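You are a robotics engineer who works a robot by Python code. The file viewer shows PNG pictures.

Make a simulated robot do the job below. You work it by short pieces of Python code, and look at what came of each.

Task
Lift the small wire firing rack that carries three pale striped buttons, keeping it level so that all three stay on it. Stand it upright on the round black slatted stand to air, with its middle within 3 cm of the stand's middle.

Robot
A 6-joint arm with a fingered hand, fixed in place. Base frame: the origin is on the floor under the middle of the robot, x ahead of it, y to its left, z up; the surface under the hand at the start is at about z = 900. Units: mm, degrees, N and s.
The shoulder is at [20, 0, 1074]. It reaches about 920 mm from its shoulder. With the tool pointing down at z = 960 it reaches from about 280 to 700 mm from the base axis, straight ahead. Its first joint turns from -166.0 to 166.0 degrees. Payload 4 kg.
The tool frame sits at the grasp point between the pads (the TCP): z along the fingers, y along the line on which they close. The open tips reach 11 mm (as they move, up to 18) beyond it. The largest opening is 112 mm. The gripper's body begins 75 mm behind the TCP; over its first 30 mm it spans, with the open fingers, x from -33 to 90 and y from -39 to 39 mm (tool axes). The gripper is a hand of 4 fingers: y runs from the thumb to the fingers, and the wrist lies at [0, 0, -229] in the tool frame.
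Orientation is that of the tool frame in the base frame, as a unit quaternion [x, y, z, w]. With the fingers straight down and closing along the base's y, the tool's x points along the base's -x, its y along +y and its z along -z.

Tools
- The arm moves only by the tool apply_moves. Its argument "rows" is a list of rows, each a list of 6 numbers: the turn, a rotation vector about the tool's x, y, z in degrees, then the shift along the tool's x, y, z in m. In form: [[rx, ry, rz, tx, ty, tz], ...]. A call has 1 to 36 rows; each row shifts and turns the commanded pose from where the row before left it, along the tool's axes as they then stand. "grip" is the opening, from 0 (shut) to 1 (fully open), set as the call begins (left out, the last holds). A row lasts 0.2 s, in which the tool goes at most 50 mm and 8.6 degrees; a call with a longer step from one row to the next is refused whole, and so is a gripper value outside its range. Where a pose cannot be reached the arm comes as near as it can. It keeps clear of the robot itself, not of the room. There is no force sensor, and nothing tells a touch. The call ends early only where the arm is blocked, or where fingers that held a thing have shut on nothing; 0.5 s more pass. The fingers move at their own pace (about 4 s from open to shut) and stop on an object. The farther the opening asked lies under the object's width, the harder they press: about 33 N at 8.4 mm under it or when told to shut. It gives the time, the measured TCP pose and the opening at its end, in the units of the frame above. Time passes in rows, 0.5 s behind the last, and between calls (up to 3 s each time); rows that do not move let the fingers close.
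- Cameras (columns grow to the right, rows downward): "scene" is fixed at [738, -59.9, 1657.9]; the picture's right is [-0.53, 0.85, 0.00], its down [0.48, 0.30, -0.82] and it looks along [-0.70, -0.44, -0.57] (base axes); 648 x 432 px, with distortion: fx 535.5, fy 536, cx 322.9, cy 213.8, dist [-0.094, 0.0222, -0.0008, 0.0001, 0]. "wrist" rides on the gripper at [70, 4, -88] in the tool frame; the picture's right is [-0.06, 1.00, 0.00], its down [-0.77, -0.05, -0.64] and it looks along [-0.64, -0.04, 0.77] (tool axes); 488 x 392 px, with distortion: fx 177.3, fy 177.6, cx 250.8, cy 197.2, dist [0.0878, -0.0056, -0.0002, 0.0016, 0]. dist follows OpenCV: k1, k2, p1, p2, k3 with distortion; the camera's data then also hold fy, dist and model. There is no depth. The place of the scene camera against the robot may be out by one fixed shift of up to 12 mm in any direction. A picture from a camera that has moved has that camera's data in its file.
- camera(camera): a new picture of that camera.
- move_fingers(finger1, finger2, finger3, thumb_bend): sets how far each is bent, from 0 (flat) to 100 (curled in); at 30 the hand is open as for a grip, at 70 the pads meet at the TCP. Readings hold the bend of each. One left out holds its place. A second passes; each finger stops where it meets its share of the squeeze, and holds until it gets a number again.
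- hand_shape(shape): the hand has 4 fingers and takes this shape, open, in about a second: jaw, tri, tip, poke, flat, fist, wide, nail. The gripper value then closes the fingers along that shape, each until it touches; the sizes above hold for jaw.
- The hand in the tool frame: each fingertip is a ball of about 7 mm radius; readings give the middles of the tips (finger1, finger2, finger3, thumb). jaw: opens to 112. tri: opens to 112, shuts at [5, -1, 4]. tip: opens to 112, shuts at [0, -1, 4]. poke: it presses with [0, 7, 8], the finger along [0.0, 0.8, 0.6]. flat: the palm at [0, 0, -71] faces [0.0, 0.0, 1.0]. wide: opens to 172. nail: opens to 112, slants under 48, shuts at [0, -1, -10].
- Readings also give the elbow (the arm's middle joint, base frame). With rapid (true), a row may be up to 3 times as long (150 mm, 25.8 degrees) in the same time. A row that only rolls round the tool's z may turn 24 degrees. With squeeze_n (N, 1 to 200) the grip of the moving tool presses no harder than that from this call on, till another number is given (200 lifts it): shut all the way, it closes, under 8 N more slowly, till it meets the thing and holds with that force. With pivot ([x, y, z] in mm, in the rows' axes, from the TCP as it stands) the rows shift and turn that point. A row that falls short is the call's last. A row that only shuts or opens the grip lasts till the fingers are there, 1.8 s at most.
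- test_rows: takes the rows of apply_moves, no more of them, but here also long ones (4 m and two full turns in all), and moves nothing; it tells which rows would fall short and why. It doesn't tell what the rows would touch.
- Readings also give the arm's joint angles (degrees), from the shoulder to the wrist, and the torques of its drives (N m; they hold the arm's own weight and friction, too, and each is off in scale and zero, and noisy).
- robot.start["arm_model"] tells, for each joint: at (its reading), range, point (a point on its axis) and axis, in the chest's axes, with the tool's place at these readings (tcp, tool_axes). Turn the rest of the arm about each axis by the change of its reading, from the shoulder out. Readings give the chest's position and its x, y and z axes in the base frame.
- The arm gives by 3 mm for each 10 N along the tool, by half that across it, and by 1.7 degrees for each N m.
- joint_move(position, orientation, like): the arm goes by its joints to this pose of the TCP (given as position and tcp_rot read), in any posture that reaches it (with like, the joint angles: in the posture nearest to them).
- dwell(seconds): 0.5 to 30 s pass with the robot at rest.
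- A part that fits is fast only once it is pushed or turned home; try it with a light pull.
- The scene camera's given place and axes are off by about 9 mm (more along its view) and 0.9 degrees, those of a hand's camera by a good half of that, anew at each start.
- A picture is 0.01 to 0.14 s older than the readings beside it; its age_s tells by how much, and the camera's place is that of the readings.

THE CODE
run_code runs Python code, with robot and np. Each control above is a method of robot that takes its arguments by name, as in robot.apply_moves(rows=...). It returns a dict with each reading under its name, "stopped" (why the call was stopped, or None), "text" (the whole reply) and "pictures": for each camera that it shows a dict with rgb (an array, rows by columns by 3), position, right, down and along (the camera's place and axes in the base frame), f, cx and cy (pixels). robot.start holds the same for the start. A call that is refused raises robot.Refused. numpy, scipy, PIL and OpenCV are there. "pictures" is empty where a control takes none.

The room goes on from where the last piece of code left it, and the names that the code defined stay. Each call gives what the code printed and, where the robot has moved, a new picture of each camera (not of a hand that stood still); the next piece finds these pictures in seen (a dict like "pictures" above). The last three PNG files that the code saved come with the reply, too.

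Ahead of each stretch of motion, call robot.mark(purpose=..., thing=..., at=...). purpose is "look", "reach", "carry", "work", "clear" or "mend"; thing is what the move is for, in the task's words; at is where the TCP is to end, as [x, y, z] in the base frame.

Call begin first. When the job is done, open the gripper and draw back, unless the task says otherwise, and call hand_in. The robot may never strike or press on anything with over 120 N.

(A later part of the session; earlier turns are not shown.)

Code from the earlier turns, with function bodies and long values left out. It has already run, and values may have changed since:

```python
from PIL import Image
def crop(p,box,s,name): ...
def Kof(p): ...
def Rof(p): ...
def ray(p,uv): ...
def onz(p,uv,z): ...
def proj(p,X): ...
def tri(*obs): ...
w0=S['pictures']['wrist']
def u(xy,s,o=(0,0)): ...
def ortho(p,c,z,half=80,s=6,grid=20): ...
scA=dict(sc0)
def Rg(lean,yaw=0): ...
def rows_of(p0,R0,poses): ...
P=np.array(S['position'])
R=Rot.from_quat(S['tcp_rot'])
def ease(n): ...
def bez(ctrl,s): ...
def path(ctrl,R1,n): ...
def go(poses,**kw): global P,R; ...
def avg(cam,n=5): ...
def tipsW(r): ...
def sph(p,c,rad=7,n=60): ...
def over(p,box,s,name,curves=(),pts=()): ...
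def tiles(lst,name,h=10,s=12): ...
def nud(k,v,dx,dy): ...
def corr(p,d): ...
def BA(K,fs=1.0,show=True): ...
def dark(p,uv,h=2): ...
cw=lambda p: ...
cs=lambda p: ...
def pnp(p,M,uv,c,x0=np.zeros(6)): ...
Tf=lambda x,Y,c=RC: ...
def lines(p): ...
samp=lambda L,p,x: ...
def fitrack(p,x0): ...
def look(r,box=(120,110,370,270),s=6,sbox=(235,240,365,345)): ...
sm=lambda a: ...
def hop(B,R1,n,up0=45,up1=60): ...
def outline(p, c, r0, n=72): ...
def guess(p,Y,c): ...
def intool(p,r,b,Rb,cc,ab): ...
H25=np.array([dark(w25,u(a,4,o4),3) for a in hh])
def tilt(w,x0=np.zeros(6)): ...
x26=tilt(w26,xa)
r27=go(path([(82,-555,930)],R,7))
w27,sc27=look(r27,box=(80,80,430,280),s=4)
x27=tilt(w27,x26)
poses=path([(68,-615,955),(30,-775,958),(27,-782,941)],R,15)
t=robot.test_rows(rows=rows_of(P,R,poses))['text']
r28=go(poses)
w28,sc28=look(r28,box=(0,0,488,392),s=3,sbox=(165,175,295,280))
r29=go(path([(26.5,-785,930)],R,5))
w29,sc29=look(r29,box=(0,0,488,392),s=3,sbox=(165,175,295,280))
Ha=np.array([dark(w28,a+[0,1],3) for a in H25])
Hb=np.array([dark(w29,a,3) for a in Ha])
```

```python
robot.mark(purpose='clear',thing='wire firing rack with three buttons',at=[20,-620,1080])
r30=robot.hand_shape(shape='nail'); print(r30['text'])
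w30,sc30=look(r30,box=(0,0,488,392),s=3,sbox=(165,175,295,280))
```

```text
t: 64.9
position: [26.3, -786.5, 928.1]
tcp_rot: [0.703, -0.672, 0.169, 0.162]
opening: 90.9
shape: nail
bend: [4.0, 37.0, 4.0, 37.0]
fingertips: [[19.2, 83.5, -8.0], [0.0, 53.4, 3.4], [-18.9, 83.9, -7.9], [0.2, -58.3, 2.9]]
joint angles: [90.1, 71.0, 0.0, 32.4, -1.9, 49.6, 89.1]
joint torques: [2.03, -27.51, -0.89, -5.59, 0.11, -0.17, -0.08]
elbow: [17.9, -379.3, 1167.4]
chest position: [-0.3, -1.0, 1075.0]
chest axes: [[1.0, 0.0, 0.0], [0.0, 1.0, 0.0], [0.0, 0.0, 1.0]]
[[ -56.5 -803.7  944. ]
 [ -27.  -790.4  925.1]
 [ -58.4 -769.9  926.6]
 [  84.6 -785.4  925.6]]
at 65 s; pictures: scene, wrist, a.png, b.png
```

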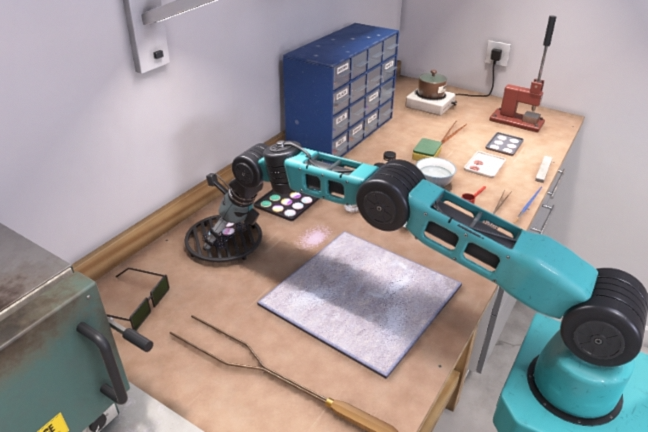

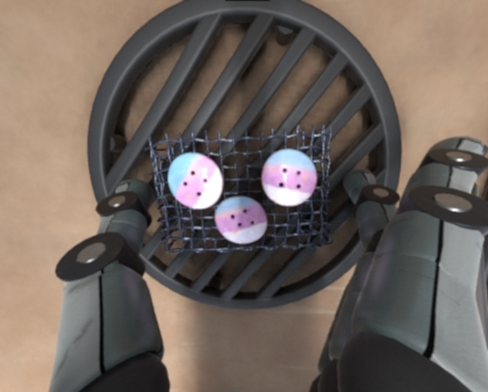

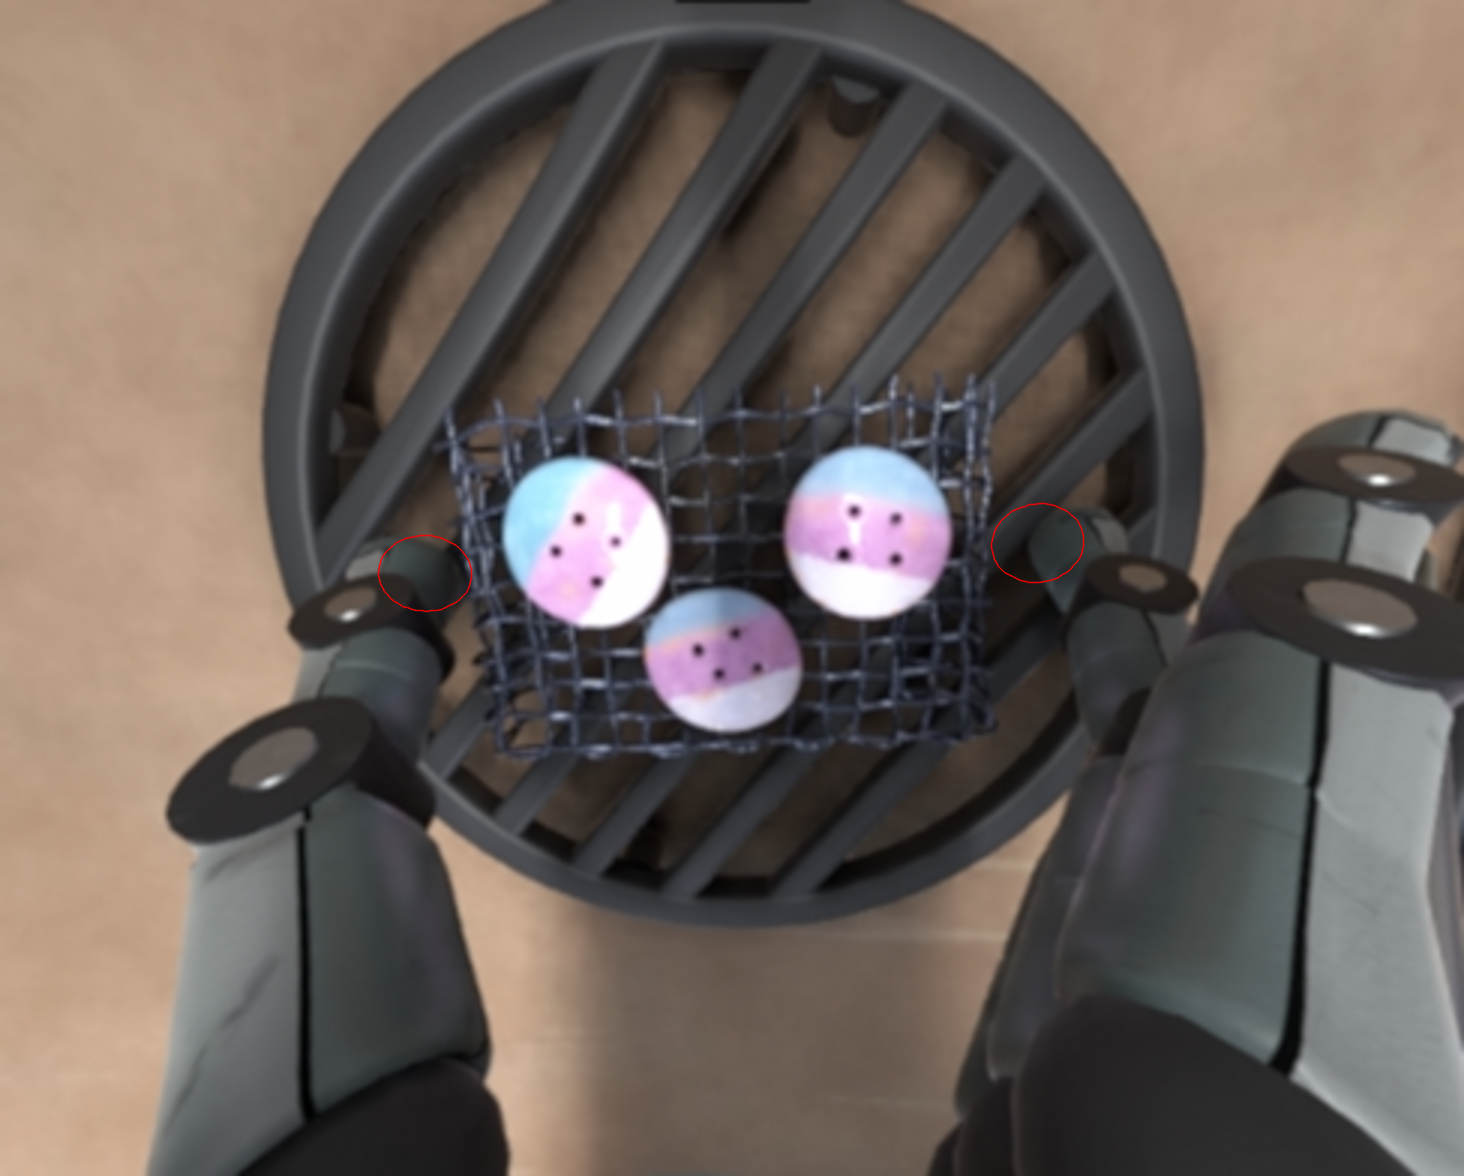

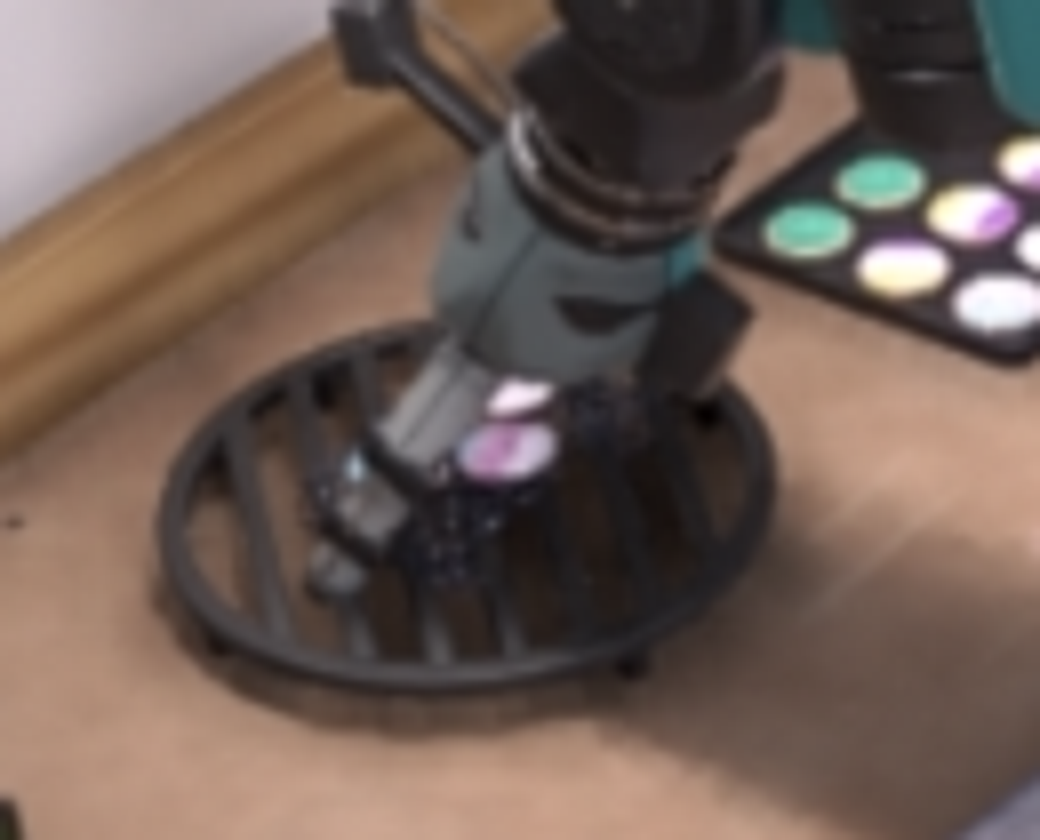

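```python
poses=path([P-R.apply([0,0,70]),(26,-670,1050)],R,9)
t=robot.test_rows(rows=rows_of(P,R,poses))['text']; assert 'every row' in t, t
robot.mark(purpose='clear',thing='wire firing rack with three buttons',at=[26,-670,1050])
r31=go(poses,grip=1)
w31=avg('wrist'); sc31=avg('scene')
crop(sc31,(175,195,275,275),10,'a.png')
Image.fromarray(np.hstack([ortho(cs(sc31),(30,-786),933,half=100,s=4),ortho(cw(w30),(30,-786),933,half=100,s=4)])).save('b.png')
Image.fromarray(np.vstack([scA['rgb'],sc31['rgb']]).astype(np.uint8)).resize((972,1296)).save('c.png')
```

```text
aim [  26. -670. 1050.] [-0.7036  0.6712 -0.1689 -0.1611]
None
t: 67.3
position: [24.8, -669.8, 1049.7]
tcp_rot: [0.702, -0.672, 0.17, 0.162]
opening: 111.2
shape: nail
bend: [8.0, 30.0, 5.0, 30.0]
fingertips: [[18.7, 79.7, -5.6], [0.4, 61.8, 4.7], [-18.9, 83.5, -6.9], [0.4, -64.3, 3.6]]
joint angles: [90.2, 39.9, 0.0, 75.5, -1.7, 37.5, 88.6]
joint torques: [1.99, -21.73, -0.93, -5.57, -0.04, -0.11, -0.1]
elbow: [21.1, -277.1, 1346.3]
joints allow a turn about the tool's z of: [80.0, -260.0]
chest position: [-0.3, -1.0, 1075.0]
chest axes: [[1.0, 0.0, 0.0], [0.0, 1.0, 0.0], [0.0, 0.0, 1.0]]
at 67 s; pictures: scene, wrist, a.png, b.png, c.png
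```

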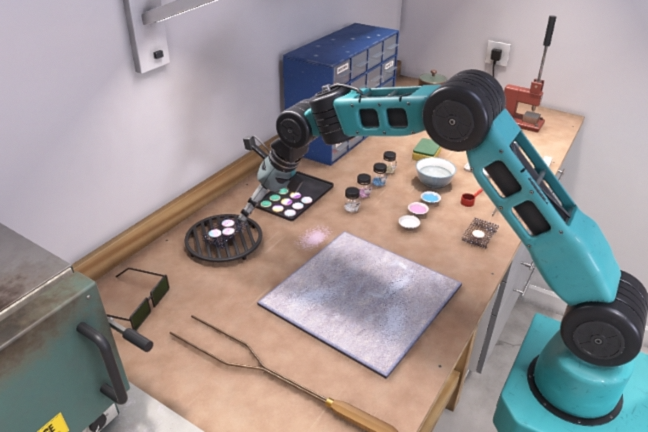

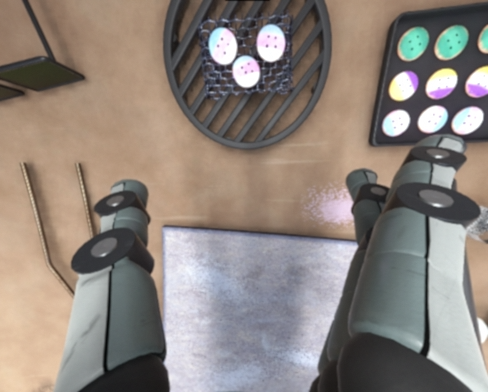

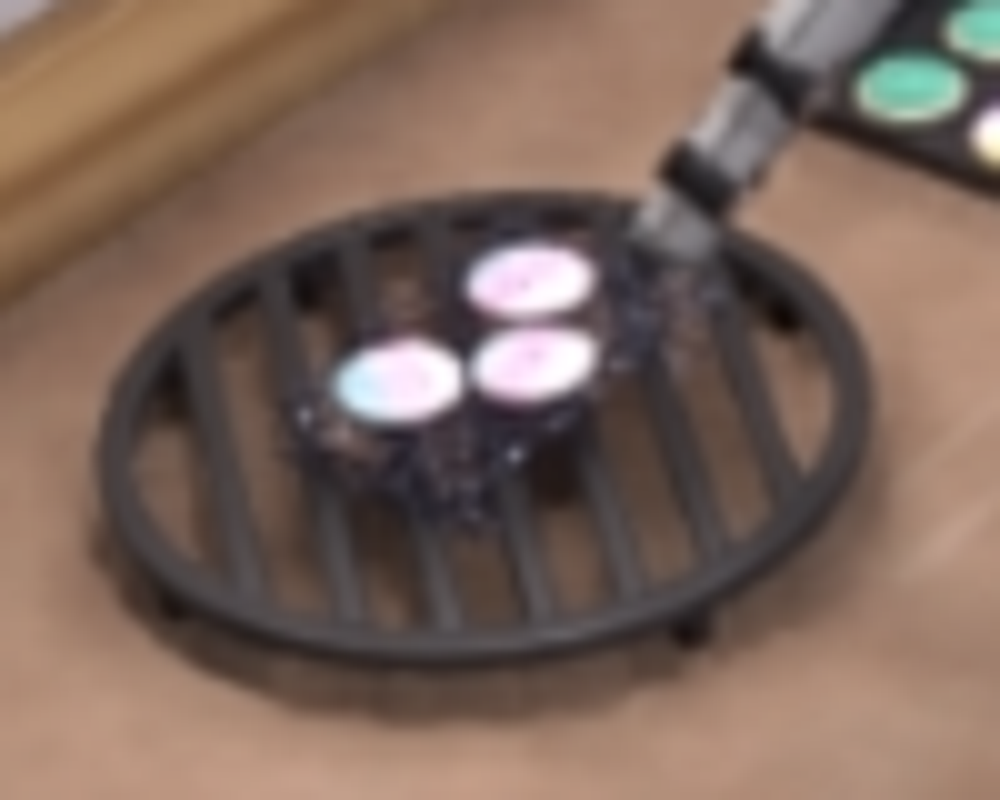

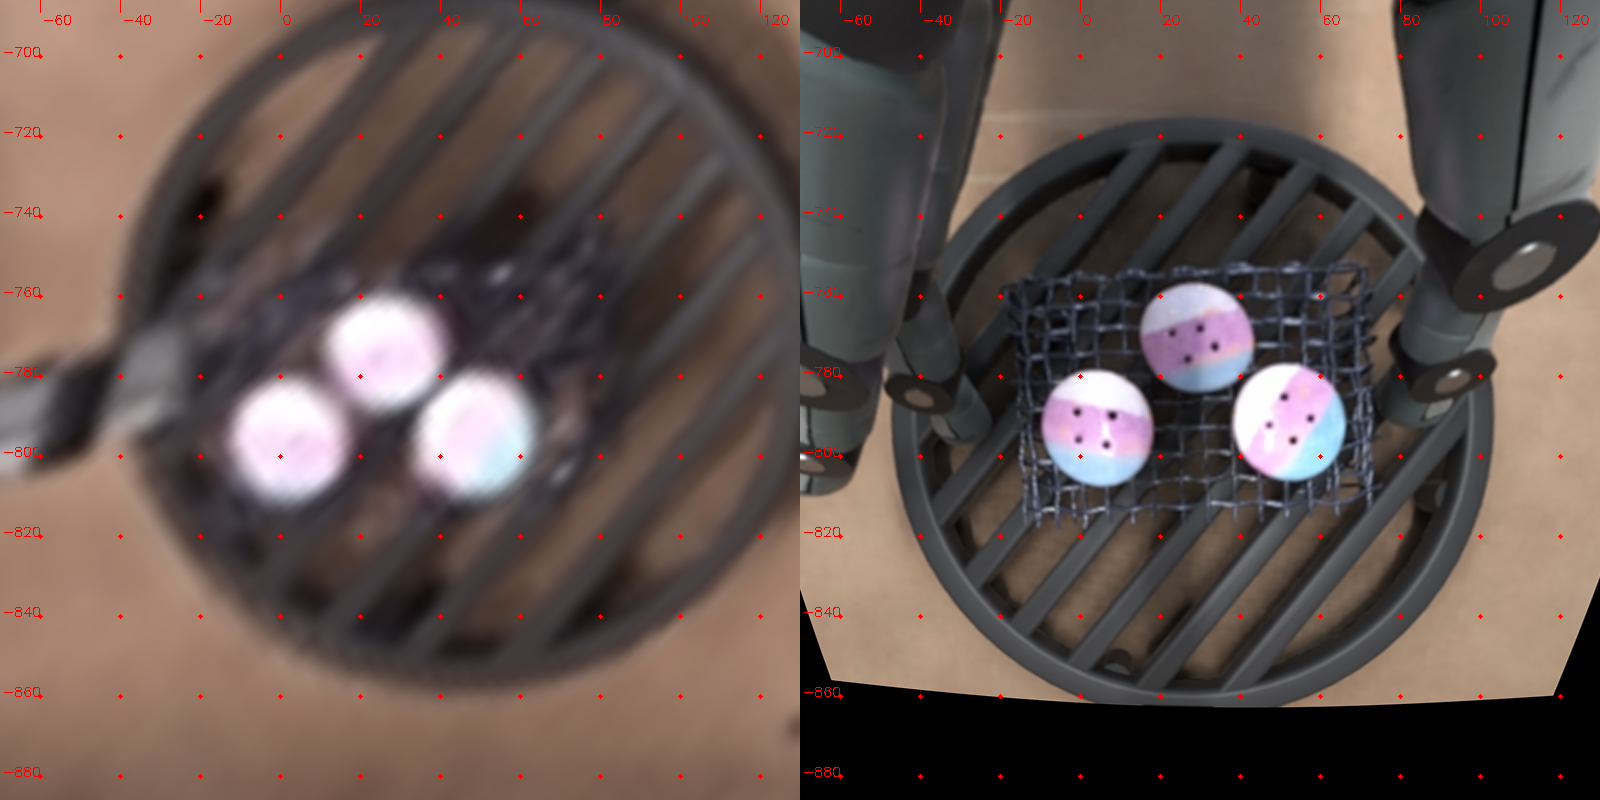

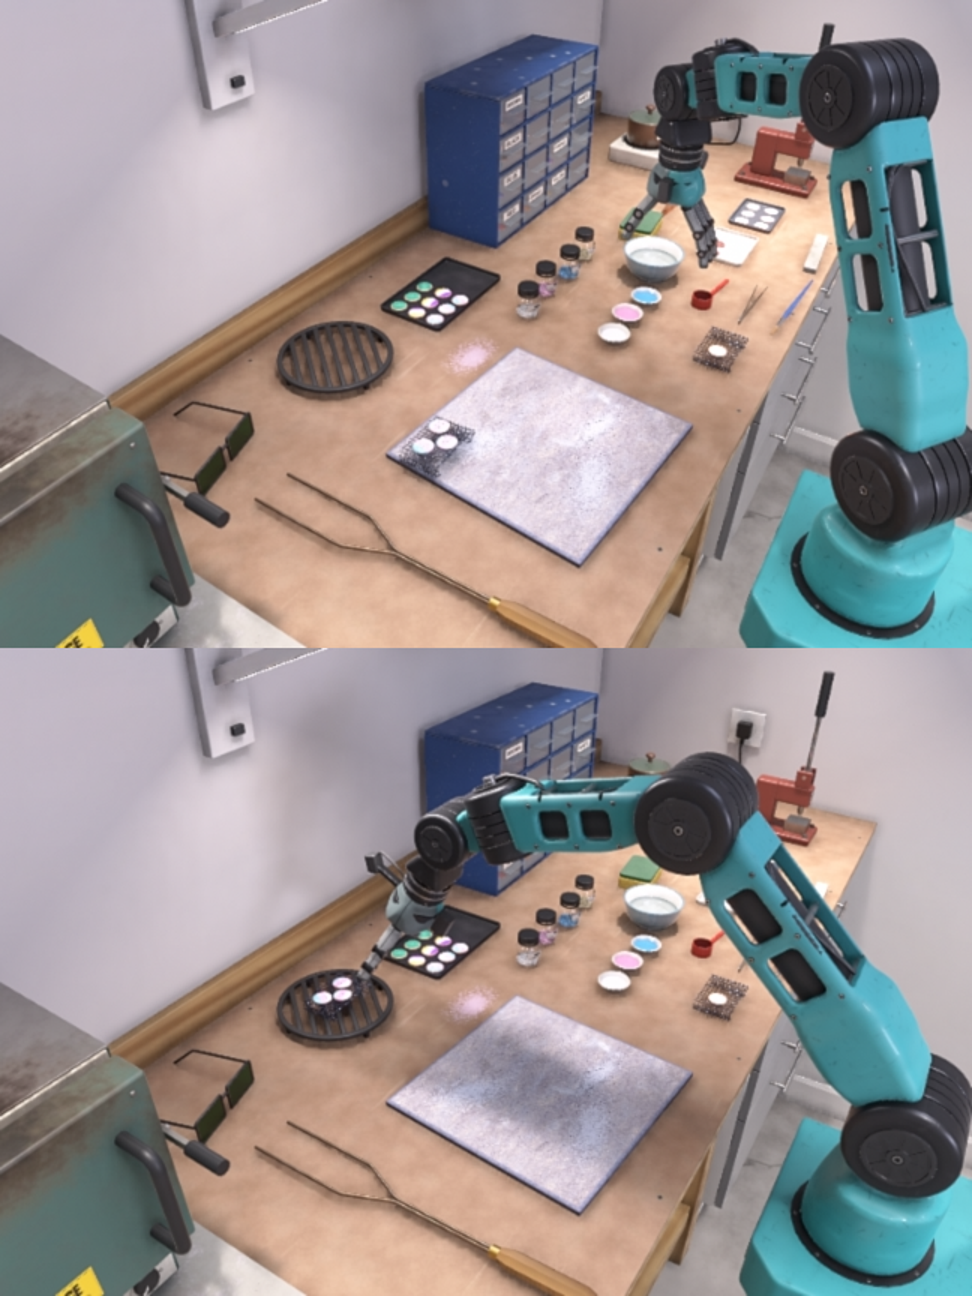

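Request:
hand_in()

```text
Handed in.
```

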